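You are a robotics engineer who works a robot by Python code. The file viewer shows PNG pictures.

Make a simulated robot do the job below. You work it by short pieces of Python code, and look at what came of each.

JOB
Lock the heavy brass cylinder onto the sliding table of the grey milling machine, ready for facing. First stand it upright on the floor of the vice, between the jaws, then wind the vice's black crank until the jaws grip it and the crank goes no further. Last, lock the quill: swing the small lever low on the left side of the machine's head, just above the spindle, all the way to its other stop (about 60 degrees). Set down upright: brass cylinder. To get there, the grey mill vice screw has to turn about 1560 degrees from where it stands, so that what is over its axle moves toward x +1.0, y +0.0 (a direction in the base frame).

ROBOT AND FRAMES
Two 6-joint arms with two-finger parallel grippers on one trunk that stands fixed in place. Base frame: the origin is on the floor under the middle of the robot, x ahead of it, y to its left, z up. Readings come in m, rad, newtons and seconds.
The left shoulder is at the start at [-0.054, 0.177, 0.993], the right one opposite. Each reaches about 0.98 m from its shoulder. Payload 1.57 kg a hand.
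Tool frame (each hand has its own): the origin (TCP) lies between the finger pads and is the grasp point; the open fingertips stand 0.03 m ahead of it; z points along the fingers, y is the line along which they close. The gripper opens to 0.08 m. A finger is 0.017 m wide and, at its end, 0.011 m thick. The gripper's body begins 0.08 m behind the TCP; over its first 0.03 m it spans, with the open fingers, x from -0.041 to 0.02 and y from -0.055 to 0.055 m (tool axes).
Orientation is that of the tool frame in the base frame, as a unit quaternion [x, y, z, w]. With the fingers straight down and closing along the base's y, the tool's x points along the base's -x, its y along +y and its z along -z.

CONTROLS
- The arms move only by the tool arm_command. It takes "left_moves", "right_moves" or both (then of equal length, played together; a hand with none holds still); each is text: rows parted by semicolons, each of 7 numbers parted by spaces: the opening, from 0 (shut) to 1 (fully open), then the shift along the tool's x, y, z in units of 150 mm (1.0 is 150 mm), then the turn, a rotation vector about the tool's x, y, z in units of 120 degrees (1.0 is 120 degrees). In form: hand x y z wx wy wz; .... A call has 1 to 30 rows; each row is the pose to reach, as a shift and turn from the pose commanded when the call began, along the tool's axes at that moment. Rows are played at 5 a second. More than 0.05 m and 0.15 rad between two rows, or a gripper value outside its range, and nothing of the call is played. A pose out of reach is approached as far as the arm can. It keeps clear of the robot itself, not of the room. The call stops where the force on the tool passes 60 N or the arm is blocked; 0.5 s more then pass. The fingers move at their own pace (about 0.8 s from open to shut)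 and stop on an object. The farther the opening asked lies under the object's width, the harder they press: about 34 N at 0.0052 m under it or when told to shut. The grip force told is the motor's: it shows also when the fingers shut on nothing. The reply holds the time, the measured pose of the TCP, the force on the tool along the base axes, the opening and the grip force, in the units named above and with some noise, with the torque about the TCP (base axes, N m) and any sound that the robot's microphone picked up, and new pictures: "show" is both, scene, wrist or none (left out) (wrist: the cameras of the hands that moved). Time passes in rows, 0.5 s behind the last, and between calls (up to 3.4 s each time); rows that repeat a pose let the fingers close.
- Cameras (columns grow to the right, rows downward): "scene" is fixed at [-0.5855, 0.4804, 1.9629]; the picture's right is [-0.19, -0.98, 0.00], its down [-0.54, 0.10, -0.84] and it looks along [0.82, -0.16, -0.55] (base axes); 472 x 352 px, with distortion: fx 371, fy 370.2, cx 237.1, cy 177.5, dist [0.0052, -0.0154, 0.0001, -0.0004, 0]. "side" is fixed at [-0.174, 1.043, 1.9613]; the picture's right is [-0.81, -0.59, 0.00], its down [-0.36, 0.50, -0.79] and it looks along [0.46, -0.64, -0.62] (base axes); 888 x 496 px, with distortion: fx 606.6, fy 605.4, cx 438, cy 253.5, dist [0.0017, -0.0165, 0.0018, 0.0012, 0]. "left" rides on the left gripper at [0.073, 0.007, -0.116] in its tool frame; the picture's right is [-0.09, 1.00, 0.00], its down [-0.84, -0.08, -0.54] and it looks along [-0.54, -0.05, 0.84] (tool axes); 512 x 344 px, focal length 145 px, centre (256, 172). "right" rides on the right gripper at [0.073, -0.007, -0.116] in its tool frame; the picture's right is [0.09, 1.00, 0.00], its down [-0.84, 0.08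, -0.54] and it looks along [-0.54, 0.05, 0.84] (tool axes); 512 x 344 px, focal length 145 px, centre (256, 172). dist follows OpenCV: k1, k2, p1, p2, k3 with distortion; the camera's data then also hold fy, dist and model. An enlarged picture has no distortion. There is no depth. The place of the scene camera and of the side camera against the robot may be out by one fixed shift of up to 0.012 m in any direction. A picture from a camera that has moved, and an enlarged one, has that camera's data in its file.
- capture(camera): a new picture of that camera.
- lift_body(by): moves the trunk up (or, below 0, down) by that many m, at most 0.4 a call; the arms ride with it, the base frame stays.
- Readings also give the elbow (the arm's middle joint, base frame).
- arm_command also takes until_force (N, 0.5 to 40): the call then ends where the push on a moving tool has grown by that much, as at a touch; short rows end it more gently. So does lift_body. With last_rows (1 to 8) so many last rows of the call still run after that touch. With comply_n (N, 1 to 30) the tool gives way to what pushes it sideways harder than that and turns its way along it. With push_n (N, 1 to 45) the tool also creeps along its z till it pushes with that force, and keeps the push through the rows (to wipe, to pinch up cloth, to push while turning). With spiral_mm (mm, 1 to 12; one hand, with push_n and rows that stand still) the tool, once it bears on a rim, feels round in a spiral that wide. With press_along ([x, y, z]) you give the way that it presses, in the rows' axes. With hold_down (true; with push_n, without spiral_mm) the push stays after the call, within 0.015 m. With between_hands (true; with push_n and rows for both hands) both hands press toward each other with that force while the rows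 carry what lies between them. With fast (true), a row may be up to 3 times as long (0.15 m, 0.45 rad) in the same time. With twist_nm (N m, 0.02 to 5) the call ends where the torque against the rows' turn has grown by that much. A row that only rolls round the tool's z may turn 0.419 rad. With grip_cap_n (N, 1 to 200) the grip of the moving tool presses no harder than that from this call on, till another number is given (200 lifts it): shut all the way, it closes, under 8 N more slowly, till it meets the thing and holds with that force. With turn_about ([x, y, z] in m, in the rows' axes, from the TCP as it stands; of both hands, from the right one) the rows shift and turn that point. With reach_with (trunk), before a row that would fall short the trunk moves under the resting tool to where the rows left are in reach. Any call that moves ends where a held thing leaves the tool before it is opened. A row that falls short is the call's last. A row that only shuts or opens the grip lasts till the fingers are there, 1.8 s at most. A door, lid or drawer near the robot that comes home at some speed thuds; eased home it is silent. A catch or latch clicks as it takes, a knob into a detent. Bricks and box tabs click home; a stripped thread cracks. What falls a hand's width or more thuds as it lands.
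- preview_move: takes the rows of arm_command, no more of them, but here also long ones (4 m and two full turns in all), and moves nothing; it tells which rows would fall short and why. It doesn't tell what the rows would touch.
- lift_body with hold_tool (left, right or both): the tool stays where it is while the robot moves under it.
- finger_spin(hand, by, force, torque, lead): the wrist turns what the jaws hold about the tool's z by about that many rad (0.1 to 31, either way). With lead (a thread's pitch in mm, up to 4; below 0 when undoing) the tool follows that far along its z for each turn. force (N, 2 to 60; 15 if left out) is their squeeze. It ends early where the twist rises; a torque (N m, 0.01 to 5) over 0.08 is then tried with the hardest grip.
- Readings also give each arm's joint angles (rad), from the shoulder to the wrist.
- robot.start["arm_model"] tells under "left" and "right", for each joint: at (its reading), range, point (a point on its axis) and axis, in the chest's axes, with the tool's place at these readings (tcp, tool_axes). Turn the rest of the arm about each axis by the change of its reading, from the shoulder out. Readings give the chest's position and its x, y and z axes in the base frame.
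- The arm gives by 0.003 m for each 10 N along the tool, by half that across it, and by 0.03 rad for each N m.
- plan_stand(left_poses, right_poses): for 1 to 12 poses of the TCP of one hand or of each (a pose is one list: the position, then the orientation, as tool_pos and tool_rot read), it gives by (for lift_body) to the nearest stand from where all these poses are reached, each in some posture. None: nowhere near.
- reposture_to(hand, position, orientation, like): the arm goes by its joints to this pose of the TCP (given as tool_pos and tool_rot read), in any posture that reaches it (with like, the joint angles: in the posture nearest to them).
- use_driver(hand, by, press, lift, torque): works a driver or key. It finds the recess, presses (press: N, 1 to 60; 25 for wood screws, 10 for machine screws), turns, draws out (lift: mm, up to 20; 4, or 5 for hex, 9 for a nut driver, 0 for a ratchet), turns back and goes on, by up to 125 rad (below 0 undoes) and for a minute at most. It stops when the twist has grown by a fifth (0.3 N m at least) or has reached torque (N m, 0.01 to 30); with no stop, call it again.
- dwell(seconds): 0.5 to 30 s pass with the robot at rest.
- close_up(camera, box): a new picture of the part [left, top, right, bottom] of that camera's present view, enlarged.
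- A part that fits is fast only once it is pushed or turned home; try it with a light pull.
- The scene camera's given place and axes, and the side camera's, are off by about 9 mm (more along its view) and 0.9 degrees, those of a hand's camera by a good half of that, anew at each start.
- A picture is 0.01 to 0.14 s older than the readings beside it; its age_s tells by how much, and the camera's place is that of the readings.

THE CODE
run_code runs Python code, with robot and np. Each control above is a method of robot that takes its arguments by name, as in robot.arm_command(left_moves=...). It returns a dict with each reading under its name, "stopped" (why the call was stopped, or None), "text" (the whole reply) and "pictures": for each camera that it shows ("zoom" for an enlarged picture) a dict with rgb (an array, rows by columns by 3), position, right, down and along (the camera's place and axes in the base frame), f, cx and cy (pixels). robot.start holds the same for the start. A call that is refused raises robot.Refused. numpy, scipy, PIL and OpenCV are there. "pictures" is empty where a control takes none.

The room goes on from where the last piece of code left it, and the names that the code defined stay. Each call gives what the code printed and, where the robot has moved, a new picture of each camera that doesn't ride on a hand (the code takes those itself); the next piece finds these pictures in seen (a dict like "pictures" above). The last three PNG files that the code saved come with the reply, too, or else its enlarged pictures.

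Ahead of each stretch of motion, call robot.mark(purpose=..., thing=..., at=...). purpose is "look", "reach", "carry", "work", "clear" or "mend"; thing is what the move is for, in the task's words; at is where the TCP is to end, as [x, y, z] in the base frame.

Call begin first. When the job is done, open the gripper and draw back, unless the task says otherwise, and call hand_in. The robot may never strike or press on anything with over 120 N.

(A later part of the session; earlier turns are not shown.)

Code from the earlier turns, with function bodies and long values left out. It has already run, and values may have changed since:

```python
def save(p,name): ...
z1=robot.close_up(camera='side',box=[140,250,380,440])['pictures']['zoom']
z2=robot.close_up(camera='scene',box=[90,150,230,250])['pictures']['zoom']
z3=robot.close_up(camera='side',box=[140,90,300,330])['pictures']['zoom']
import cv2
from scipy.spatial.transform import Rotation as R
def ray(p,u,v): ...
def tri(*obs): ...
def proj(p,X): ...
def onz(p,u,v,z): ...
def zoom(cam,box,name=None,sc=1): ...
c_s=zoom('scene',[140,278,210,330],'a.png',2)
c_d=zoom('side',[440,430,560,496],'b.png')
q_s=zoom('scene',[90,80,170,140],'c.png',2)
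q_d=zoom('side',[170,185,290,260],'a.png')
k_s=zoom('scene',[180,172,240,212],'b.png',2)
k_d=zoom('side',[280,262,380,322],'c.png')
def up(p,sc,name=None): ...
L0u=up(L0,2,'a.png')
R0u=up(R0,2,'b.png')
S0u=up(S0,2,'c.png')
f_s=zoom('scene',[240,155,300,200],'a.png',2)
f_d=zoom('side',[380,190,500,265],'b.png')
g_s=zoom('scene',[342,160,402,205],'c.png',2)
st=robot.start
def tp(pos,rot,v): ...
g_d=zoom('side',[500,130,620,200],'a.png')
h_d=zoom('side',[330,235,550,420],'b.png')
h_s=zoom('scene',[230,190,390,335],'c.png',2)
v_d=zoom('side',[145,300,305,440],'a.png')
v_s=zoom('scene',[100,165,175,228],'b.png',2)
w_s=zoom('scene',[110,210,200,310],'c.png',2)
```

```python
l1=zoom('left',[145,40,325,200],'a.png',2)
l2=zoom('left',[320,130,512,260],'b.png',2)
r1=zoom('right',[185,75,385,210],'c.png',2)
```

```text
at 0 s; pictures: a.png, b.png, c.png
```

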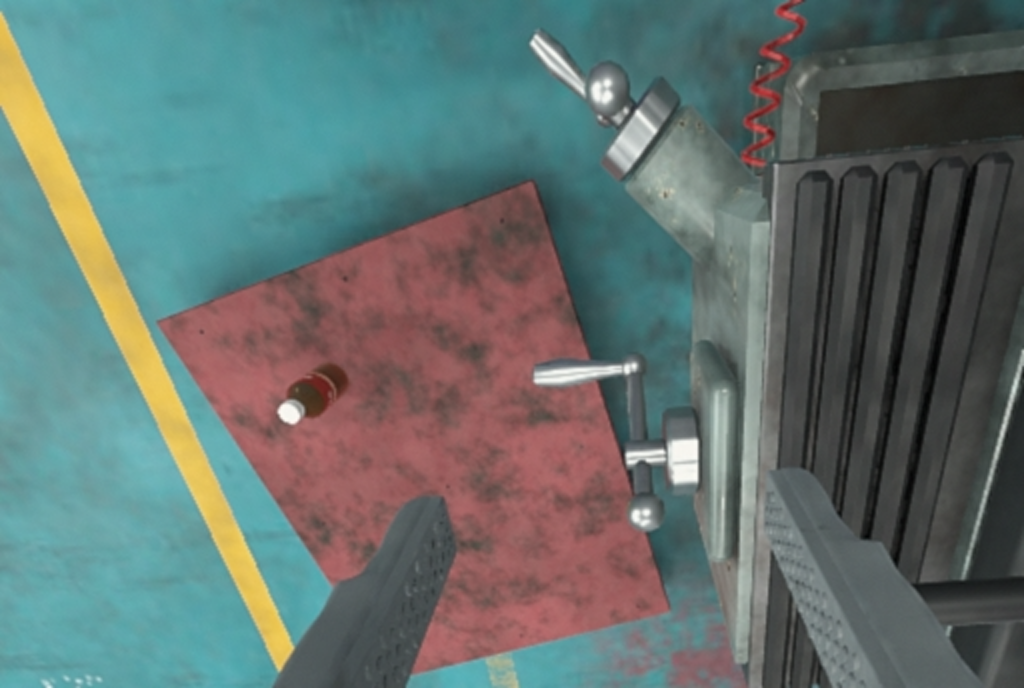

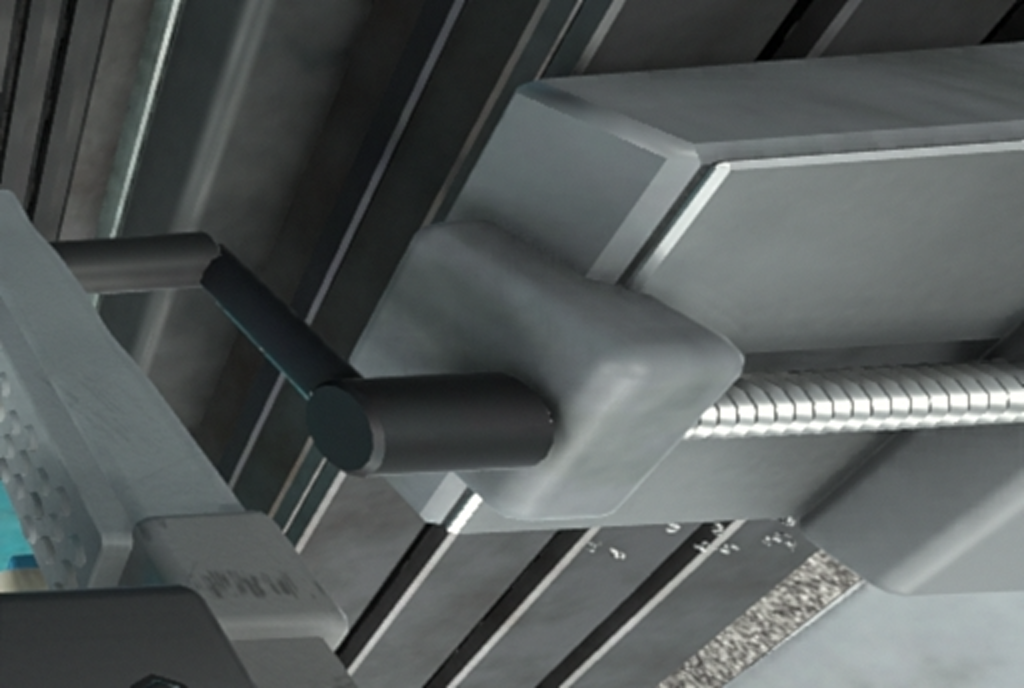

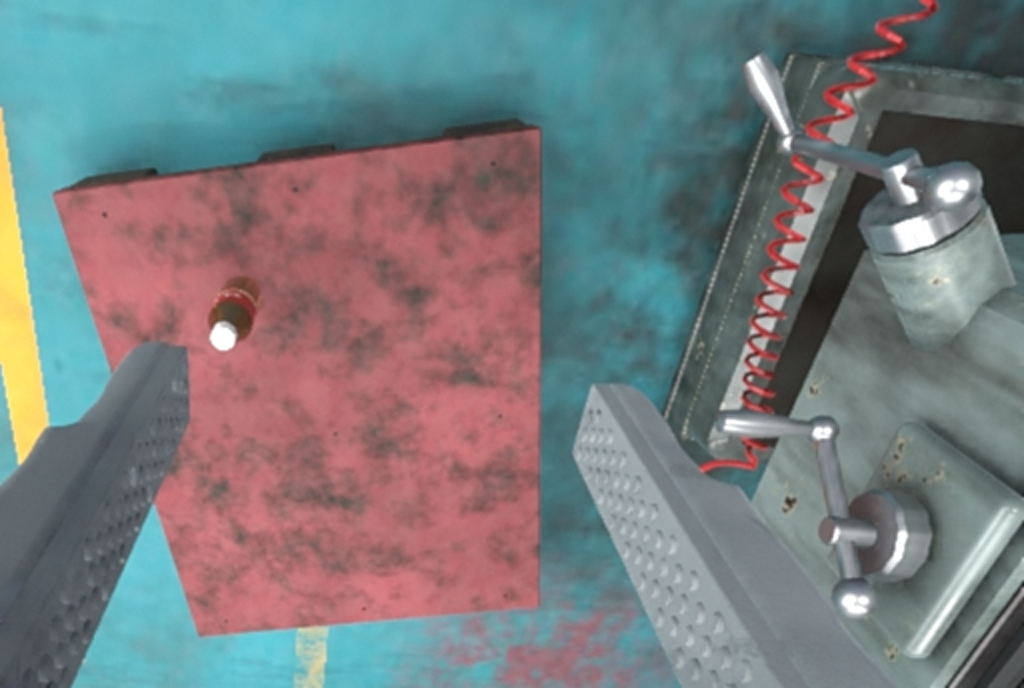

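```python
from scipy.optimize import least_squares
for p in (c_s,q_s,k_s,f_s,g_s,h_s,v_s,w_s,S0u,z2): p['cam']='scene'
for p in (c_d,q_d,k_d,f_d,g_d,h_d,v_d,z1,z3): p['cam']='side'
for p in (l1,l2,L0u): p['cam']='left'
for p in (r1,R0u): p['cam']='right'
D0=dict(st['pictures']['side']);D0['cam']='side'
def LT(v): return tp(st['left_tool_pos'],st['left_tool_rot'],v)
def RT(v): return tp(st['right_tool_pos'],st['right_tool_rot'],v)
known=[(f_s,246,622,LT([.0085,.04,.03])),(f_s,580,579,LT([.0085,-.04,.03])),(f_s,562,543,LT([-.0085,-.04,.03])),
(g_s,250,620,RT([.0085,.04,.03])),(g_s,578,576,RT([.0085,-.04,.03])),(g_s,544,537,RT([-.0085,-.04,.03])),
(f_d,467,329,LT([.0085,-.04,.03])),(f_d,430,312,LT([-.0085,-.04,.03])),(f_d,324,446,LT([.0085,.04,.03])),
(g_d,419,418,RT([.0085,-.04,.03])),(g_d,379,404,RT([-.0085,-.04,.03])),
(l1,443,497,LT([.0085,-.04,.03])),(l1,457,548,LT([-.0085,-.04,.03])),(l1,769,471,LT([.0085,.04,.03])),(l1,764,525,LT([-.0085,.04,.03])),
(r1,187,348,RT([.0085,-.04,.03])),(r1,190,420,RT([-.0085,-.04,.03])),(r1,593,384,RT([.0085,.04,.03])),(r1,573,452,RT([-.0085,.04,.03]))]
pts={
'cyl':[(c_s,411,240),(c_d,417,195)],
'ball':[(q_s,432,472),(q_d,575,156)],
'lhub':[(q_s,243,583),(q_d,259,394)],
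'ball2':[(q_s,506,12),(z3,540,64)],
'hb1':[(h_s,190,162),(h_d,288,212),(l1,646,513),(r1,854,597)],
'hb2':[(h_s,267,446),(h_d,512,393),(l1,608,85),(r1,955,187)],
'cap':[(h_s,625,424),(h_d,521,269),(l1,290,412),(r1,223,337)],
'pal1':[(h_d,684,287),(l1,159,322),(r1,54,193)],
'pal2':[(l1,533,181),(r1,540,128)],
'pal3':[(l1,670,610),(r1,539,606)],
'pal4':[(h_d,185,138),(r1,199,636)],
'nail1':[(h_s,801,571),(h_d,647,308),(l1,202,331),(r1,105,214)],
'nail2':[(h_s,600,658),(h_d,584,447),(l1,345,279),(r1,295,189)],
'yl':[(h_s,611,79),(h_d,234,41)],
'tnut':[(w_s,565,244),(h_d,250,449)],
'bolt':[(v_s,589,571),(v_d,637,293)],
'fj_far_in':[(v_s,309,186),(v_d,262,185)],
'fj_far_out':[(v_s,279,188),(v_d,245,196)],
'fj_near_in':[(v_s,280,448),(v_d,455,323)],
'fj_near_out':[(v_s,248,450),(v_d,438,335)],
'mj_far_in':[(v_s,513,162),(v_d,378,104)],
'mj_far_out':[(v_s,542,159),(v_d,393,95)],
'mj_near_in':[(v_s,507,419),(v_d,569,231)],
'mj_near_out':[(v_s,538,416),(v_d,583,220)],
'mill':[(v_s,309,25),(v_d,344,62)],
'bed_near':[(k_s,224,486),(k_d,490,432),(l2,724,168)],
'bed_far':[(k_s,168,143),(k_d,66,197),(l2,455,533)],
'farcap':[(S0u,490,186),(D0,458.5,5.5)],
}
cams=['scene','side','left','right']
def axes(p):
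    M=np.array([p['right'],p['down'],p['along']],float).T
    U,_,Vt=np.linalg.svd(M);return U@Vt
def corr(p,c):
    M=axes(p);q=dict(p)
    q['position']=np.array(p['position'])+M@c[3:]
    M2=M@R.from_rotvec(c[:3]).as_matrix()
    q['right'],q['down'],q['along']=M2.T
    return q
def nray(p,u,v):
    if 'dist' in p and p['dist'] is not None:
        K=np.array([[p['f'],0,p['cx']],[0,p.get('fy',p['f']),p['cy']],[0,0,1.]])
        return cv2.undistortPoints(np.array([[[u,v]]],float),K,np.array(p['dist'],float))[0,0]
    return np.array([(u-p['cx'])/p['f'],(v-p['cy'])/p.get('fy',p['f'])])
def BA(extra=None,verbose=True):
    global CC,PP
    names=list(pts)
    x0=np.concatenate([np.zeros(24)]+[tri(*pts[n])[0] for n in names])
    def res1(p,u,v,X,C,sx=0):
        q=corr(p,C[p['cam']]);d=X-q['position'];z=d@q['along']
        sig=np.hypot(np.hypot(1.5/p['f'],(0.0003+sx)/z),0.0002)
        return (np.array([d@q['right'],d@q['down']])/z-nray(p,u,v))/sig
    def f(x,lab=None):
        C={c:x[6*i:6*i+6] for i,c in enumerate(cams)};P={n:x[24+3*i:27+3*i] for i,n in enumerate(names)}
        r=[]
        for c in cams:
            k=1 if c in('scene','side') else .55
            r.append(C[c][:3]/(0.012*k));r.append(C[c][3:]/(np.array([.009,.009,.013])*k))
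        for p,u,v,X in known:
            r.append(res1(p,u,v,X,C,0.0007))
            if lab is not None: lab.append(('known',p['cam'],r[-1]))
        for n in names:
            for p,u,v in pts[n]:
                r.append(res1(p,u,v,P[n],C))
                if lab is not None: lab.append((n,p['cam'],r[-1]))
        r.append([(P['yl'][2]-0.001)/0.002])
        zs=np.array([P[n][2] for n in('pal1','pal2','pal3','pal4','nail1','nail2')]);r.append((zs-zs.mean())/0.002)
        zs=np.array([P[n][2] for n in names if n[:3] in('fj_','mj_')]);r.append((zs-zs.mean())/0.0005)
        if extra: r.append(extra(P))
        return np.concatenate(r)
    s=least_squares(f,x0,loss='soft_l1',x_scale=0.01)
    x=s.x;CC={c:x[6*i:6*i+6] for i,c in enumerate(cams)};PP={n:x[24+3*i:27+3*i] for i,n in enumerate(names)}
    cov=np.linalg.inv(s.jac.T@s.jac);sd=np.sqrt(np.diag(cov))
    if verbose:
        print('cost',s.cost)
        for c in cams: print(c,CC[c])
        for i,n in enumerate(names): print(n,PP[n],sd[24+3*i:27+3*i])
        lab=[];f(x,lab)
        for l in lab:
            if np.abs(l[2]).max()>1.5: print(l)
def K(p): return corr(p,CC[p['cam']])
BA()
```

```text
cost 66.05435290237858
scene [-0.0084 -0.0038  0.0132 -0.0018  0.002  -0.0092]
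side [ 0.0086  0.0027  0.0009 -0.0069 -0.0047 -0.0051]
left [-0.0027 -0.0011 -0.0036  0.0006 -0.0025  0.0038]
right [ 0.0003 -0.0007 -0.0024 -0.0055  0.0018  0.0119]
cyl [0.0834 0.5455 1.1484] [0.0019 0.0015 0.0021]
ball [0.4719 0.62   1.495 ] [0.0025 0.0016 0.0019]
lhub [0.5175 0.6802 1.4476] [0.0025 0.0017 0.002 ]
ball2 [0.4511 0.58   1.6201] [0.003  0.0016 0.0021]
hb1 [0.631  0.1941 0.8789] [0.0018 0.0014 0.0019]
hb2 [0.3688 0.1883 0.7903] [0.0015 0.0012 0.0019]
cap [ 0.699  -0.3484  0.3211] [0.0044 0.0038 0.0057]
pal1 [ 0.5755 -0.6285  0.1265] [0.0045 0.0053 0.0061]
pal2 [0.423  0.0673 0.1265] [0.0038 0.0031 0.0061]
pal3 [1.2947 0.2605 0.1267] [0.0088 0.0052 0.0062]
pal4 [ 1.4498 -0.437   0.1262] [0.0092 0.0061 0.0061]
nail1 [ 0.5982 -0.5572  0.1267] [0.0045 0.0047 0.006 ]
nail2 [ 0.5362 -0.2742  0.1265] [0.0041 0.0035 0.0058]
yl [ 1.6833 -0.8124  0.0009] [0.0087 0.0074 0.002 ]
tnut [0.3499 0.5482 1.085 ] [0.0023 0.0015 0.0024]
bolt [0.5089 0.6151 1.0917] [0.0023 0.0017 0.0022]
fj_far_in [0.679  0.706  1.1456] [0.0023 0.002  0.0019]
fj_far_out [0.6794 0.7161 1.1457] [0.0023 0.0021 0.0019]
fj_near_in [0.525  0.706  1.1456] [0.0021 0.0018 0.0019]
fj_near_out [0.5256 0.7159 1.1457] [0.0022 0.0019 0.0019]
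mj_far_in [0.6788 0.6346 1.1457] [0.0023 0.0019 0.0019]
mj_far_out [0.6787 0.6247 1.1457] [0.0022 0.0019 0.0019]
mj_near_in [0.5258 0.6339 1.1456] [0.0021 0.0017 0.0019]
mj_near_out [0.5257 0.6243 1.1454] [0.0021 0.0017 0.0019]
mill [0.6014 0.6813 1.2572] [0.0025 0.0018 0.0021]
bed_near [0.528  0.4404 1.1223] [0.0013 0.0012 0.0013]
bed_far [0.6772 0.4408 1.1229] [0.0016 0.0014 0.0015]
farcap [0.3448 0.2847 1.6039] [0.0044 0.003  0.0064]
('known', 'scene', array([1.7838, 0.3005]))
('farcap', 'scene', array([ 0.1421, -1.7345]))
('farcap', 'side', array([ 0.118 , 50.5653]))
at 0 s; pictures: none, as the robot has not moved
```

```python
del pts['farcap']
BA()
```

```text
cost 15.4133374306778
scene [-0.0082 -0.0039  0.0132 -0.0017  0.0022 -0.0092]
side [ 0.0086  0.0026  0.0007 -0.0068 -0.0048 -0.0054]
left [-0.0027 -0.0011 -0.0035  0.0006 -0.0025  0.0038]
right [ 0.0003 -0.0006 -0.0024 -0.0055  0.0018  0.012 ]
cyl [0.0833 0.5455 1.1484] [0.0019 0.0015 0.0021]
ball [0.472  0.62   1.4949] [0.0025 0.0016 0.0019]
lhub [0.5177 0.6803 1.4475] [0.0025 0.0017 0.002 ]
ball2 [0.4512 0.58   1.62  ] [0.003  0.0016 0.0021]
hb1 [0.631  0.1942 0.8789] [0.0018 0.0014 0.0019]
hb2 [0.3688 0.1884 0.7903] [0.0015 0.0012 0.0019]
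cap [ 0.6989 -0.3482  0.3214] [0.0044 0.0038 0.0057]
pal1 [ 0.5754 -0.6282  0.1268] [0.0045 0.0053 0.0061]
pal2 [0.4229 0.0674 0.1268] [0.0038 0.0031 0.0061]
pal3 [1.2945 0.2605 0.127 ] [0.0088 0.0052 0.0062]
pal4 [ 1.4495 -0.4367  0.1265] [0.0092 0.0061 0.0061]
nail1 [ 0.5981 -0.5569  0.127 ] [0.0045 0.0047 0.006 ]
nail2 [ 0.5362 -0.274   0.1267] [0.0041 0.0035 0.0058]
yl [ 1.6835 -0.8123  0.0009] [0.0087 0.0074 0.002 ]
tnut [0.3499 0.5482 1.085 ] [0.0023 0.0015 0.0024]
bolt [0.509  0.6152 1.0917] [0.0023 0.0017 0.0022]
fj_far_in [0.6791 0.7061 1.1454] [0.0023 0.002  0.0019]
fj_far_out [0.6795 0.7162 1.1455] [0.0023 0.0021 0.0019]
fj_near_in [0.5251 0.7061 1.1455] [0.0021 0.0018 0.0019]
fj_near_out [0.5257 0.716  1.1456] [0.0022 0.0019 0.0019]
mj_far_in [0.679  0.6346 1.1456] [0.0023 0.0019 0.0019]
mj_far_out [0.6789 0.6247 1.1455] [0.0022 0.0019 0.0019]
mj_near_in [0.5259 0.634  1.1454] [0.0021 0.0017 0.0019]
mj_near_out [0.5258 0.6243 1.1453] [0.0021 0.0017 0.0019]
mill [0.6016 0.6814 1.2571] [0.0025 0.0018 0.0021]
bed_near [0.528  0.4405 1.1223] [0.0013 0.0012 0.0013]
bed_far [0.6772 0.4408 1.1229] [0.0016 0.0014 0.0015]
('known', 'scene', array([1.8117, 0.2458]))
at 0 s; pictures: none, as the robot has not moved
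```

```python
def fitcyl(obs,axis,x0):
    axis=np.array(axis,float);idx=[i for i in range(3) if axis[i]==0]
    def f(x):
        c=np.zeros(3);c[idx]=x[:2];r=[]
        for p,u,v in obs:
            o,d=ray(K(p),u,v);n=np.cross(d,axis);n/=np.linalg.norm(n)
            r.append(abs((c-o)@n)-x[2])
        return np.array(r)*1000
    s=least_squares(f,x0,x_scale=.01);return s.x,s.fun.round(1)
def init(obs,axis):
    axis=np.array(axis,float);idx=[i for i in range(3) if axis[i]==0];A=[];b=[]
    for p,u,v in obs:
        o,d=ray(K(p),u,v);n=np.cross(d,axis);n/=np.linalg.norm(n);A.append(n[idx]);b.append(n@o)
    return list(np.linalg.lstsq(np.array(A),np.array(b),rcond=None)[0])+[.01]
def O(p,*uv): return [(p,u,v) for u,v in uv]
hub=O(k_s,(310,196),(485,175),(320,304),(420,294))+O(k_d,(325,162),(440,77),(425,225),(505,167))+O(l2,(380,377),(500,373),(380,473),(525,466))
han=O(k_s,(510,459),(770,427),(490,542),(775,508))+O(k_d,(515,313),(660,196),(525,402),(708,256))+O(l2,(60,241),(200,232),(95,294),(195,288))
H,r=fitcyl(hub,[0,1,0],init(hub,[0,1,0]));print('hub',H,r)
G,r=fitcyl(han,[0,1,0],init(han,[0,1,0]));print('handle',G,r,np.hypot(*(G-H)[:2]))
def onx(p,u,v,x):
    o,d=ray(p,u,v);return o+d*(x-o[0])/d[0]
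def ony(p,u,v,y):
    o,d=ray(p,u,v);return o+d*(y-o[1])/d[1]
print('hub ends',onx(K(k_s),302,250,H[0]),onx(K(k_s),497,230,H[0]),onx(K(l2),340,428,H[0]))
print('handle ends',onx(K(k_s),482,505,G[0]),onx(K(k_s),783,467,G[0]))
cy=O(c_s,(297,320),(328,490),(545,280),(570,460))+O(c_d,(295,250),(284,400),(531,260),(512,410))
Cc,r=fitcyl(cy,[0,0,1],[.083,.545,.025]);print('cyl',Cc,r)
# bottom of cylinder: nearest rim in the scene picture
print(onx(K(c_s),450,588,PP['cyl'][0]-0.0245))
print('jaw bottom',ony(K(v_d),462,348,0.7055),ony(K(v_d),577,258,.635),onx(K(v_s),288,499,.5255))
print('mj body top',tri((K(v_s),745,124),(K(v_d),497,17)),tri((K(v_s),758,368),(K(v_d),685,128)))
print('vice bottom',tri((K(v_s),178,638),(K(v_d),405,480)))
print('slot',onz(K(v_s),312,376,1.1225),onz(K(v_s),313,344,1.1225),onz(K(v_d),391,275,1.1225),onz(K(v_d),372,260,1.1225))
n_d=zoom('side',[130,225,250,325],'a.png');n_d['cam']='side'
n_s=zoom('scene',[55,70,175,172],'b.png',2);n_s['cam']='scene'
```

```text
hub [0.6018 1.1358 0.0137] [ 0.   0.1 -0.5  0.1  0.3  0.6  0.3  0.7  0.2 -0.8 -0.6 -0.4]
handle [0.6012 1.0513 0.0105] [ 0.  -0.2 -0.5  0.2 -1.  -0.1  0.4  0.4 -0.1 -0.4  0.5  0.8] 0.08448751116614665
hub ends [0.6018 0.4131 1.1366] [0.6018 0.3643 1.1355] [0.6018 0.3644 1.1358]
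handle ends [0.6012 0.3727 1.0509] [0.6012 0.2939 1.0508]
cyl [0.083  0.5455 0.0247] [-0.3  0.1  0.2 -0.3  0.1  0.1  0.   0.1]
[0.0588 0.5474 1.0704]
jaw bottom [0.5274 0.7055 1.1242] [0.5236 0.635  1.1277] [0.5255 0.7073 1.1244]
mj body top (array([0.6791, 0.5527, 1.15  ]), [0.00032146460111084625, 0.0003214646011106963]) (array([0.5278, 0.5521, 1.1515]), [0.0003495042990266479, 0.00034950429902677046])
vice bottom (array([0.5287, 0.753 , 1.0702]), [1.3790203805932846e-05, 1.3790203806014415e-05])
slot [0.5955 0.7041 1.1225] [0.6144 0.7049 1.1225] [0.5957 0.6958 1.1225] [0.6118 0.6952 1.1225]
at 0 s; pictures: a.png, b.png
```

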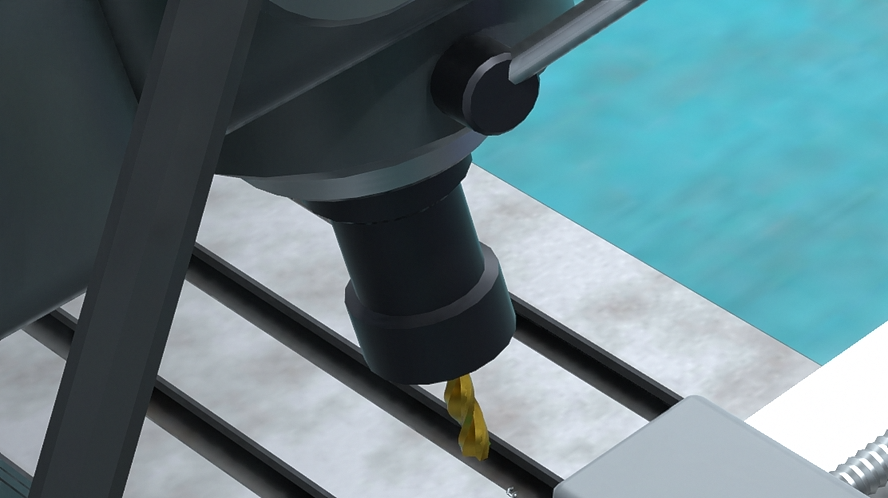

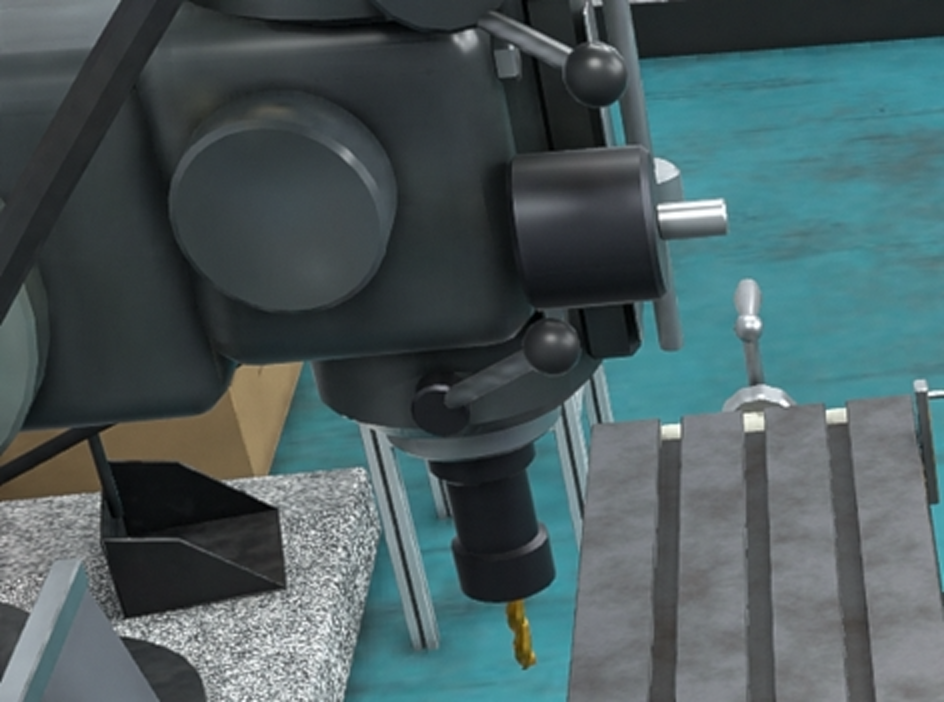

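```python
print('nut bottom',onx(K(n_s),508,602,0.6016-0.025),'nut width',onx(K(n_s),456,560,.6016),onx(K(n_s),553,560,.6016))
print('quill bottom',onx(K(n_s),470,458,0.6016-0.045),onx(K(n_s),385,425,.6016),onx(K(n_s),562,410,.6016))
print('housing bottom',onx(K(n_s),450,428,0.6016-0.07),onx(K(n_s),315,380,.6016),onx(K(n_s),598,365,.6016))
print('boss',tri((K(n_s),276,215),(K(z3),346,225)))
print('drum pin',tri((K(n_s),724,215),(K(z3),543,137)))
T0=np.array([[0,0,1],[0,1,0],[-1,0,0.]])
def Rr(ax,a): return R.from_rotvec(np.eye(3)['xyz'.index(ax)]*a).as_matrix()
def chest(s): return np.array(s['chest position']),R.from_matrix(np.array(s['chest axes']).T).as_matrix()
def fk(q,s):
    cp,cM=chest(s);A=Rr('z',q[0]);sh=np.array([.03,.1766,0])
    el=sh+A@np.array([np.sin(q[1]),0,np.cos(q[1])])*.3432
    w0=el+A@np.array([np.sin(q[3]),0,np.cos(q[3])])*.3168
    w=w0+A[:,0]*.1;M=A@Rr('x',-q[4])@Rr('y',q[5])@T0@Rr('z',-q[6]);t=w+M[:,2]*.22
    return [cp+cM@v for v in(sh,el,w0,w,t)],cM@M
def ik(P,M,s,flip=False):
    cp,cM=chest(s);P=cM.T@(np.array(P)-cp);M=cM.T@M
    w=P-M[:,2]*.22-np.array([.03,.1766,0]);q1=np.arctan2(w[1],w[0]);r=np.hypot(*w[:2])-.1;h=w[2];d=np.hypot(r,h)
    a=np.arctan2(r,h);q2=a-np.arccos(np.clip((d*d+.3432**2-.3168**2)/(2*d*.3432),-1,1));q4=a+np.arccos(np.clip((d*d+.3168**2-.3432**2)/(2*d*.3168),-1,1))
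    N=Rr('z',-q1)@M;z=N[:,2];q6=np.arccos(np.clip(z[0],-1,1));ang=np.arctan2(z[1],-z[2])
    if flip: q6=-q6;ang=(ang+2*np.pi)%(2*np.pi)-np.pi
    E=(Rr('x',ang)@Rr('y',q6)@T0).T@N;q7=-np.arctan2(E[1,0],E[0,0])
    return np.array([q1,q2,0,q4,-ang,q6,q7]),d
def ori(az,tilt,roll=0): return Rr('z',np.radians(az))@Rr('y',np.radians(tilt))@T0@Rr('z',np.radians(roll))
print(fk(st['left_joint angles'],st)[0])
cur=st
def rows(poses,base,g):
    P0,M0=base;out=[]
    for i,(P,M) in enumerate(poses):
        d=M0.T@(np.array(P)-P0)/.15;w=R.from_matrix(M0.T@M).as_rotvec()/np.radians(120)
        gi=g[i] if hasattr(g,'__len__') else g
        out.append(' '.join('%.5f'%v for v in [gi,*d,*w]))
    return '; '.join(out)
cmd=(np.array(st['left_tool_pos']),R.from_quat(st['left_tool_rot']).as_matrix())
for tilt in(35,45):
  for az in (30,45,60,75):
    for P in([.083,.5455,1.128],[.602,.677,1.183]):
        q,d=ik(P,ori(az,tilt),st)
        print(tilt,az,P,q.round(2),round(d,3),robot.plan_stand(left_poses=[list(P)+list(R.from_matrix(ori(az,tilt)).as_quat())])['text'][:100])
```

```text
nut bottom [0.5766 0.6787 1.3124] nut width [0.6016 0.7036 1.326 ] [0.6016 0.6565 1.3202]
quill bottom [0.5566 0.6784 1.4042] [0.6016 0.7223 1.4045] [0.6016 0.6376 1.4035]
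housing bottom [0.5316 0.6801 1.4327] [0.6016 0.7493 1.4316] [0.6016 0.6165 1.4258]
boss (array([0.4794, 0.7213, 1.5616]), [0.00042740452770802803, 0.00042740452770794596])
drum pin (array([0.5151, 0.5409, 1.5314]), [0.00013985202371844468, 0.0001398520237186409])
[array([-0.0537,  0.1774,  0.9933]), array([0.0877, 0.1774, 1.306 ]), array([0.3847, 0.1774, 1.4164]), array([0.4837, 0.1774, 1.4023]), array([0.4837, 0.1774, 1.1823])]
35 30 [0.083, 0.5455, 1.128] [ 1.77 -0.38  0.    1.77  1.07  1.32 -1.36] 0.315 by: 0.0
35 30 [0.602, 0.677, 1.183] [ 0.74  0.67  0.    1.2   0.45  0.55 -0.43] 0.637 by: 0.0
35 45 [0.083, 0.5455, 1.128] [ 1.69 -0.53  0.    1.69  0.97  1.05 -1.13] 0.296 by: 0.0
35 45 [0.602, 0.677, 1.183] [ 0.66  0.67  0.    1.19 -0.11  0.51  0.24] 0.637 by: 0.0
35 60 [0.083, 0.5455, 1.128] [ 1.53 -0.64  0.    1.6   0.73  0.75 -0.74] 0.288 by: -0.2
35 60 [0.602, 0.677, 1.183] [ 0.59  0.76  0.    1.1  -0.56  0.65  0.81] 0.651 by: None
35 75 [0.083, 0.5455, 1.128] [ 1.31 -0.68  0.    1.56  0.14  0.57 -0.  ] 0.289 by: None
35 75 [0.602, 0.677, 1.183] [ 0.53  0.94  0.    0.94 -0.78  0.86  1.16] 0.676 by: None
45 30 [0.083, 0.5455, 1.128] [ 1.7  -0.36  0.    1.68  0.88  1.31 -1.27] 0.346 by: 0.0
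45 30 [0.602, 0.677, 1.183] [ 0.73  0.91  0.    0.91  0.33  0.71 -0.33] 0.673 by: None
45 45 [0.083, 0.5455, 1.128] [ 1.63 -0.48  0.    1.61  0.78  1.09 -1.  ] 0.332 by: -0.2
45 45 [0.602, 0.677, 1.183] [ 0.67  0.9   0.    0.9  -0.04  0.68  0.17] 0.673 by: None
45 60 [0.083, 0.5455, 1.128] [ 1.5  -0.56  0.    1.55  0.56  0.87 -0.61] 0.325 by: -0.2
45 60 [0.602, 0.677, 1.183] [ 0.61  0.9   0.    0.9  -0.36  0.77  0.64] 0.685 by: None
45 75 [0.083, 0.5455, 1.128] [ 1.33 -0.59  0.    1.52  0.16  0.75 -0.03] 0.326 by: None
45 75 [0.602, 0.677, 1.183] [ 0.56  0.92  0.    0.92 -0.57  0.93  1.  ] 0.706 by: None
at 0 s; pictures: scene, side
```

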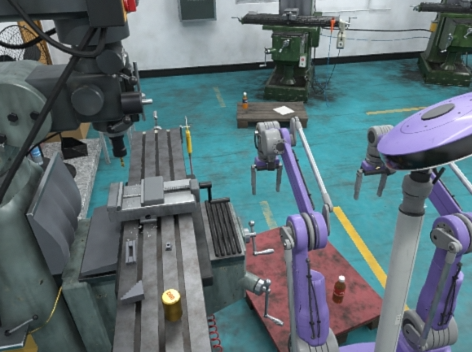

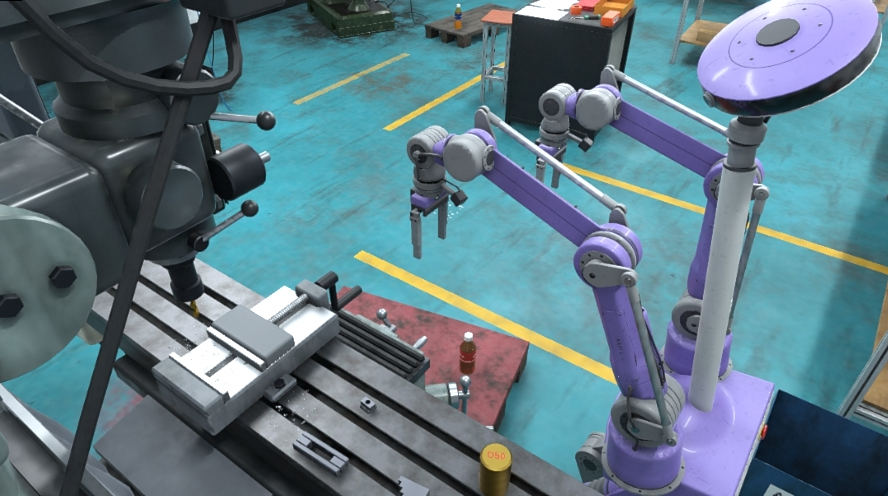

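```python
def prev(poses,g=1):
    try: return robot.preview_move(left_moves=rows(poses,cmd,g))['text']
    except robot.Refused as e: return 'REF '+str(e)
for tilt in(28,32,36):
  for az in (10,20,30,40):
    M=ori(az,tilt)
    for P in([.083,.5455,1.128],[.083,.5455,1.20],[.602,.677,1.2]):
        q,d=ik(P,M,st)
        print(tilt,az,P,q.round(2),round(d,3),round(q[3]-q[1],2),prev([(P,M)])[:260])
```

```text
9 1.96 left hand would fall short: row 1 (row 1: the arm would meet the robot's body; short by 0.262 m and 0.541 rad; another posture of the arm reaches the last pose; with reach_with the robot looks for a place from which the rows are in reach)
28 20 [0.602, 0.677, 1.2] [ 0.8   0.64  0.    1.25  0.88  0.58 -0.92] 0.63 0.61 every row is in reach
28 30 [0.083, 0.5455, 1.128] [ 1.81 -0.37  0.    1.85  1.19  1.33 -1.4 ] 0.292 2.23 left hand would fall short: row 1 (row 1: the arm would meet the robot's body; short by 0.246 m and 0.541 rad; another posture of the arm reaches the last pose; with reach_with the robot looks for a place from which the rows are in reach)
28 30 [0.083, 0.5455, 1.2] [ 1.84 -0.41  0.    1.61  1.2   1.36 -1.41] 0.353 2.02 left hand would fall short: row 1 (row 1: the arm would meet the robot's body; short by 0.248 m and 0.541 rad; another posture of the arm reaches the last pose; with reach_with the robot looks for a place from which the rows are in reach)
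28 30 [0.602, 0.677, 1.2] [ 0.74  0.59  0.    1.28  0.58  0.44 -0.55] 0.622 0.68 every row is in reach
28 40 [0.083, 0.5455, 1.128] [ 1.76 -0.49  0.    1.79  1.15  1.13 -1.29] 0.277 2.28 left hand would fall short: row 1 (row 1: the arm would meet the robot's body; short by 0.23 m and 0.524 rad; another posture of the arm reaches the last pose; with reach_with the robot looks for a place from which the rows are in reach)
28 40 [0.083, 0.5455, 1.2] [ 1.8  -0.51  0.    1.55  1.16  1.17 -1.3 ] 0.34 2.06 left hand would fall short: row 1 (row 1: the arm would meet the robot's body; short by 0.234 m and 0.541 rad; another posture of the arm reaches the last pose; with reach_with the robot looks for a place from which the rows are in reach)
28 40 [0.602, 0.677, 1.2] [0.69 0.58 0.   1.28 0.07 0.38 0.02] 0.621 0.7 every row is in reach
32 10 [0.083, 0.5455, 1.128] [ 1.81 -0.16  0.    1.88  1.15  1.64 -1.58] 0.345 2.04 left hand would fall short: row 1 (row 1: the arm would meet the robot's body; short by 0.266 m and 0.506 rad; another posture of the arm reaches the last pose; with reach_with the robot looks for a place from which the rows are in reach)
32 10 [0.083, 0.5455, 1.2] [ 1.84 -0.2   0.    1.64  1.15  1.67 -1.59] 0.4 1.84 left hand would fall short: row 1 (row 1: the arm would meet the robot's body; short by 0.268 m and 0.506 rad; another posture of the arm reaches the last pose; with reach_with the robot looks for a place from which the rows are in reach)
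32 10 [0.602, 0.677, 1.2] [ 0.84  0.83  0.    1.06  0.95  0.78 -1.07] 0.656 0.23 every row is in reach
32 20 [0.083, 0.5455, 1.128] [ 1.81 -0.27  0.    1.85  1.14  1.49 -1.48] 0.323 2.12 left hand would fall short: row 1 (row 1: the arm would meet the robot's body; short by 0.257 m and 0.506 rad; another posture of the arm reaches the last pose; with reach_with the robot looks for a place from which the rows are in reach)
32 20 [0.083, 0.5455, 1.2] [ 1.84 -0.3   0.    1.61  1.15  1.52 -1.5 ] 0.381 1.91 left hand would fall short: row 1 (row 1: the arm would meet the robot's body; short by 0.259 m and 0.506 rad; another posture of the arm reaches the last pose; with reach_with the robot looks for a place from which the rows are in reach)
32 20 [0.602, 0.677, 1.2] [ 0.79  0.7   0.    1.16  0.78  0.62 -0.83] 0.642 0.46 every row is in reach
32 30 [0.083, 0.5455, 1.128] [ 1.79 -0.38  0.    1.81  1.12  1.33 -1.38] 0.305 2.18 left hand would fall short: row 1 (row 1: the arm would meet the robot's body; short by 0.244 m and 0.506 rad; another posture of the arm reaches the last pose; with reach_with the robot looks for a place from which the rows are in reach)
32 30 [0.083, 0.5455, 1.2] [ 1.82 -0.4   0.    1.57  1.13  1.36 -1.39] 0.366 1.97 left hand would fall short: row 1 (row 1: the arm would meet the robot's body; short by 0.247 m and 0.524 rad; another posture of the arm reaches the last pose; with reach_with the robot looks for a place from which the rows are in reach)
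32 30 [0.602, 0.677, 1.2] [ 0.74  0.65  0.    1.2   0.5   0.5  -0.48] 0.635 0.55 every row is in reach
32 40 [0.083, 0.5455, 1.128] [ 1.74 -0.49  0.    1.75  1.07  1.14 -1.25] 0.291 2.23 left hand would fall short: row 1 (row 1: the arm would meet the robot's body; short by 0.229 m and 0.506 rad; another posture of the arm reaches the last pose; with reach_with the robot looks for a place from which the rows are in reach)
32 40 [0.083, 0.5455, 1.2] [ 1.78 -0.49  0.    1.52  1.08  1.17 -1.27] 0.354 2.01 left hand would fall short: row 1 (row 1: the arm would meet the robot's body; short by 0.233 m and 0.506 rad; another posture of the arm reaches the last pose; with reach_with the robot looks for a place from which the rows are in reach)
32 40 [0.602, 0.677, 1.2] [0.69 0.63 0.   1.2  0.08 0.45 0.01] 0.634 0.56 every row is in reach
36 10 [0.083, 0.5455, 1.128] [ 1.79 -0.18  0.    1.83  1.08  1.62 -1.57] 0.355 2.01 left hand would fall short: row 1 (row 1: the arm would meet the robot's body; short by 0.263 m and 0.454 rad; another posture of the arm reaches the last pose; with reach_with the robot looks for a place from which the rows are in reach)
36 10 [0.083, 0.5455, 1.2] [ 1.82 -0.2   0.    1.6   1.08  1.65 -1.58] 0.411 1.8 left hand would fall short: row 1 (row 1: the arm would meet the robot's body; short by 0.265 m and 0.471 rad; another posture of the arm reaches the last pose; with reach_with the robot looks for a place from which the rows are in reach)
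36 10 [0.602, 0.677, 1.2] [ 0.83  0.93  0.    0.93  0.86  0.81 -1.01] 0.668 0.0 left hand would fall short: row 1 (row 1: the arm is stretched; short by 0.021 m and 0.035 rad; the last pose is in reach with the trunk moved by 0.05 m; with reach_with the robot looks for a place from which the rows are in reach)
36 20 [0.083, 0.5455, 1.128] [ 1.79 -0.28  0.    1.8   1.07  1.48 -1.47] 0.335 2.08 left hand would fall short: row 1 (row 1: the arm would meet the robot's body; short by 0.254 m and 0.454 rad; another posture of the arm reaches the last pose; with reach_with the robot looks for a place from which the rows are in reach)
36 20 [0.083, 0.5455, 1.2] [ 1.82 -0.3   0.    1.57  1.08  1.51 -1.48] 0.394 1.87 left hand would fall short: row 1 (row 1: the arm would meet the robot's body; short by 0.256 m and 0.471 rad; another posture of the arm reaches the last pose; with reach_with the robot looks for a place from which the rows are in reach)
36 20 [0.602, 0.677, 1.2] [ 0.79  0.81  0.    1.03  0.7   0.67 -0.76] 0.656 0.22 every row is in reach
36 30 [0.083, 0.5455, 1.128] [ 1.76 -0.38  0.    1.76  1.05  1.32 -1.35] 0.318 2.14 left hand would fall short: row 1 (row 1: the arm would meet the robot's body; short by 0.241 m and 0.471 rad; another posture of the arm reaches the last pose; with reach_with the robot looks for a place from which the rows are in reach)
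36 30 [0.083, 0.5455, 1.2] [ 1.8  -0.39  0.    1.53  1.05  1.35 -1.37] 0.379 1.92 left hand would fall short: row 1 (row 1: the arm would meet the robot's body; short by 0.245 m and 0.471 rad; another posture of the arm reaches the last pose; with reach_with the robot looks for a place from which the rows are in reach)
36 30 [0.602, 0.677, 1.2] [ 0.74  0.73  0.    1.09  0.44  0.56 -0.42] 0.649 0.36 every row is in reach
36 40 [0.083, 0.5455, 1.128] [ 1.72 -0.48  0.    1.71  1.    1.14 -1.2 ] 0.305 2.19 left hand would fall short: row 1 (row 1: the arm would meet the robot's body; short by 0.227 m and 0.471 rad; another posture of the arm reaches the last pose; with reach_with the robot looks for a place from which the rows are in reach)
36 40 [0.083, 0.5455, 1.2] [ 1.75 -0.48  0.    1.48  1.01  1.18 -1.23] 0.368 1.96 left hand would fall short: row 1 (row 1: the arm would meet the robot's body; short by 0.231 m and 0.489 rad; another posture of the arm reaches the last pose; with reach_with the robot looks for a place from which the rows are in reach)
36 40 [0.602, 0.677, 1.2] [0.69 0.71 0.   1.09 0.09 0.52 0.01] 0.648 0.38 every row is in reach
at 0 s; pictures: scene, side
```

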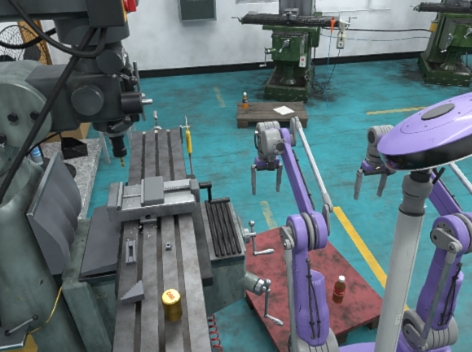

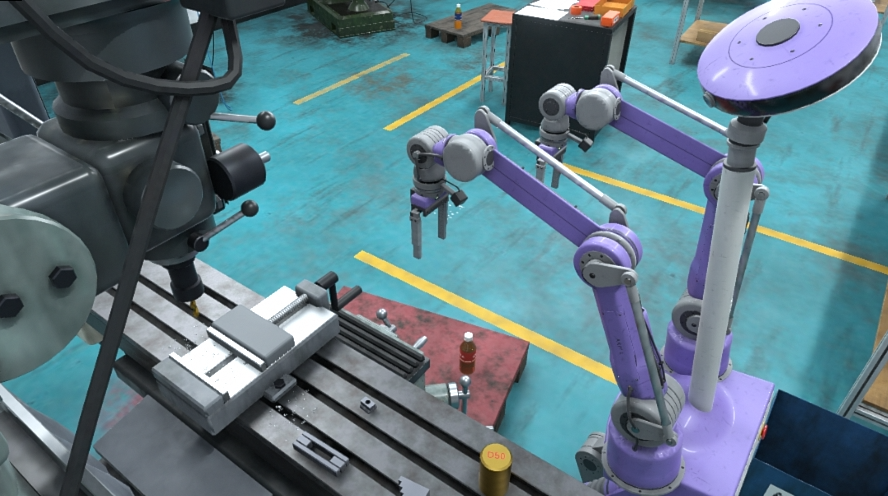

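```python
from scipy.interpolate import CubicSpline, PchipInterpolator
def path(wps,step=0.04,rstep=0.12,n=None,ramp=0.25,pchip=False):
    P=np.array([w[0] for w in wps],float);M0=wps[0][1]
    W=np.array([R.from_matrix(M0.T@w[1]).as_rotvec() for w in wps])
    seg=[max(np.linalg.norm(P[i+1]-P[i])/step,R.from_matrix(wps[i][1].T@wps[i+1][1]).magnitude()/rstep,1e-3) for i in range(len(P)-1)]
    s=np.r_[0,np.cumsum(seg)]
    sp=PchipInterpolator(s,np.c_[P,W]) if pchip else CubicSpline(s,np.c_[P,W],bc_type='natural')
    u=np.linspace(0,s[-1],600);X=sp(u);Rs=R.from_rotvec(X[:,3:])
    dl=np.maximum(np.linalg.norm(np.diff(X[:,:3],axis=0),axis=1)/step,(Rs[:-1].inv()*Rs[1:]).magnitude()/rstep);Lc=np.r_[0,np.cumsum(dl)]
    if n is None: n=max(2,int(np.ceil(Lc[-1]/(1-ramp))))
    t=np.linspace(0,1,1001);v=np.clip(np.minimum(t,1-t)/max(ramp,1e-6),0,1);c=np.r_[0,np.cumsum((v[1:]+v[:-1])/2)];c/=c[-1]
    uu=np.interp(np.interp(np.arange(1,n+1)/n,t,c)*Lc[-1],Lc,u)
    return [(x[:3],M0@R.from_rotvec(x[3:]).as_matrix()) for x in sp(uu)]
def brief(r):
    for k in('stopped','time','left_tool_pos','left_tool_rot','left_contact_force','left_torque','left_width','left_grasp_force','left_joint angles','chest position'): print(k,r.get(k))
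def go(poses,g,quiet=False,**kw):
    global cmd,cur
    r=robot.arm_command(left_moves=rows(poses,cmd,g),**kw);cur=r
    meas=(np.array(r['left_tool_pos']),R.from_quat(r['left_tool_rot']).as_matrix())
    cmd=(np.array(poses[-1][0],float),poses[-1][1]) if not r['stopped'] else meas
    if not quiet: print('\n'.join(l for l in r['text'].split('\n') if not l.startswith('right_')))
    print('meas-cmd',meas[0]-cmd[0],R.from_matrix(meas[1]@cmd[1].T).as_rotvec())
    return r
TILT=33
Mg=ori(15,TILT);Pg=np.array([.083,.5455,1.128])
def sl(A,B,t): return A@R.from_rotvec(R.from_matrix(A.T@B).as_rotvec()*t).as_matrix()
Ppre=Pg+np.array([-.012,-.003,.065])
p1=path([cmd,([.405,.36,1.225],sl(cmd[1],Mg,.33)),([.245,.50,1.235],sl(cmd[1],Mg,.68)),([.105,.541,1.218],sl(cmd[1],Mg,.95)),(Ppre,Mg)],step=.042)
for P,M in p1: print(P,ik(P,M,st)[0].round(2))
print(len(p1),prev(p1+[(Pg,Mg),(Pg+[0,0,.06],Mg),([.3,.62,1.21],ori(22,TILT)),([.48,.67,1.215],ori(30,TILT)),([.602,.67,1.2],ori(30,TILT))]))
```

```text
[0.4833 0.1803 1.1831] [ 0.01  0.28  0.    1.07 -0.    1.42 -0.  ]
[0.4796 0.1916 1.1862] [ 0.03  0.25  0.    1.07  0.    1.4  -0.02]
[0.4732 0.2103 1.1912] [ 0.07  0.21  0.    1.08  0.01  1.37 -0.05]
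[0.4639 0.2365 1.1982] [ 0.13  0.16  0.    1.08  0.02  1.33 -0.1 ]
[0.4511 0.2698 1.2067] [ 0.21  0.1   0.    1.07  0.04  1.27 -0.18]
[0.435  0.3064 1.2151] [ 0.31  0.04  0.    1.07  0.08  1.21 -0.27]
[0.4162 0.342  1.2221] [ 0.42 -0.02  0.    1.08  0.14  1.16 -0.38]
[0.394  0.3758 1.2271] [ 0.54 -0.07  0.    1.09  0.22  1.12 -0.5 ]
[0.3683 0.4074 1.2301] [ 0.67 -0.12  0.    1.11  0.31  1.09 -0.64]
[0.3395 0.4363 1.2318] [ 0.81 -0.17  0.    1.14  0.42  1.09 -0.79]
[0.3079 0.4621 1.2329] [ 0.95 -0.21  0.    1.17  0.53  1.11 -0.94]
[0.2738 0.4845 1.2339] [ 1.1  -0.24  0.    1.21  0.65  1.15 -1.09]
[0.2377 0.5035 1.2354] [ 1.26 -0.27  0.    1.26  0.77  1.21 -1.22]
[0.1999 0.5189 1.2368] [ 1.42 -0.28  0.    1.31  0.88  1.3  -1.34]
[0.1609 0.5309 1.2351] [ 1.57 -0.28  0.    1.37  0.97  1.39 -1.43]
[0.1259 0.5383 1.2274] [ 1.7  -0.28  0.    1.45  1.05  1.49 -1.49]
[0.1003 0.5414 1.2152] [ 1.78 -0.27  0.    1.53  1.09  1.55 -1.53]
[0.0837 0.5422 1.2033] [ 1.83 -0.26  0.    1.59  1.11  1.59 -1.54]
[0.0742 0.5424 1.1956] [ 1.86 -0.25  0.    1.63  1.13  1.62 -1.55]
[0.071  0.5425 1.193 ] [ 1.87 -0.25  0.    1.65  1.13  1.62 -1.55]
20 every row is in reach
at 0 s; pictures: scene, side
```

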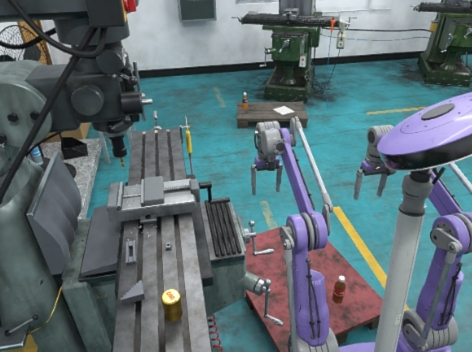

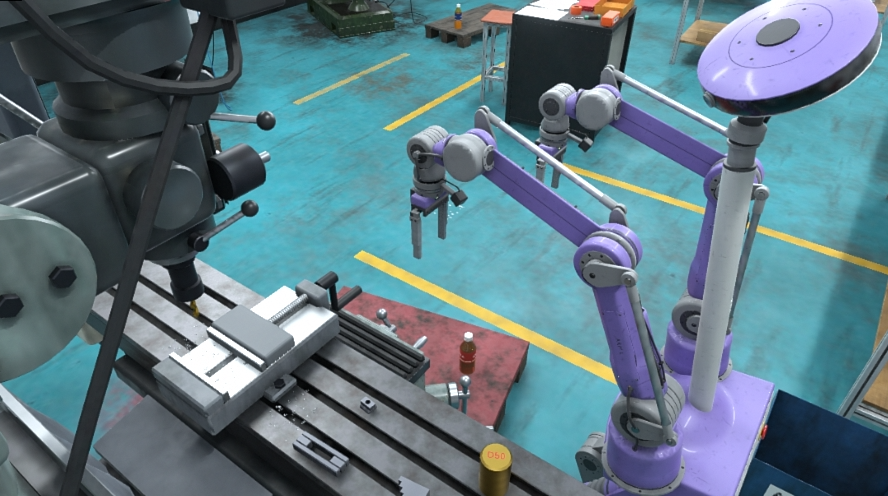

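```python
robot.mark(purpose='reach',thing='brass cylinder',at=Pg.tolist())
r=go(p1,1.0)
La=robot.capture(camera='left')['pictures']['left'];La['cam']='left';Lau=up(La,2,'a.png')
print(proj(K(Lau),PP['cyl']),proj(K(Lau),PP['tnut']))
Lz=zoom('left',[170,60,350,200],'b.png',2);Lz['cam']='left'
print(proj(K(Lz),PP['cyl']))
```

```text
time: 4.5
left_tool_pos: [0.0719, 0.5431, 1.1941]
left_tool_rot: [-0.115, 0.872, 0.062, 0.472]
left_contact_force: [0.2, -0.2, -0.2]
left_torque: [-0.02, -0.01, 0.01]
left_width: 0.08
left_grasp_force: 0.0
left_joint angles: [1.868, -0.244, 0.0, 1.642, 1.131, 1.62, -1.553]
left_elbow: [0.0172, 0.098, 1.32]
left joints allow a turn about the tool's z of: [1.396, -4.538]
trunk travel left (down, up): [-0.276, 0.052]
chest position: [-0.0834, 0.0008, 0.9975]
chest axes: [[0.99, 0.0, -0.1413], [0.0, 1.0, 0.0], [0.1413, 0.0, 0.99]]
meas-cmd [0.0009 0.0006 0.0011] [-0.0011  0.0024  0.0002]
[506.4579 254.4843] [469.2662 270.6009]
[478.0565 329.7611]
at 4 s; pictures: scene, side, a.png, b.png
```

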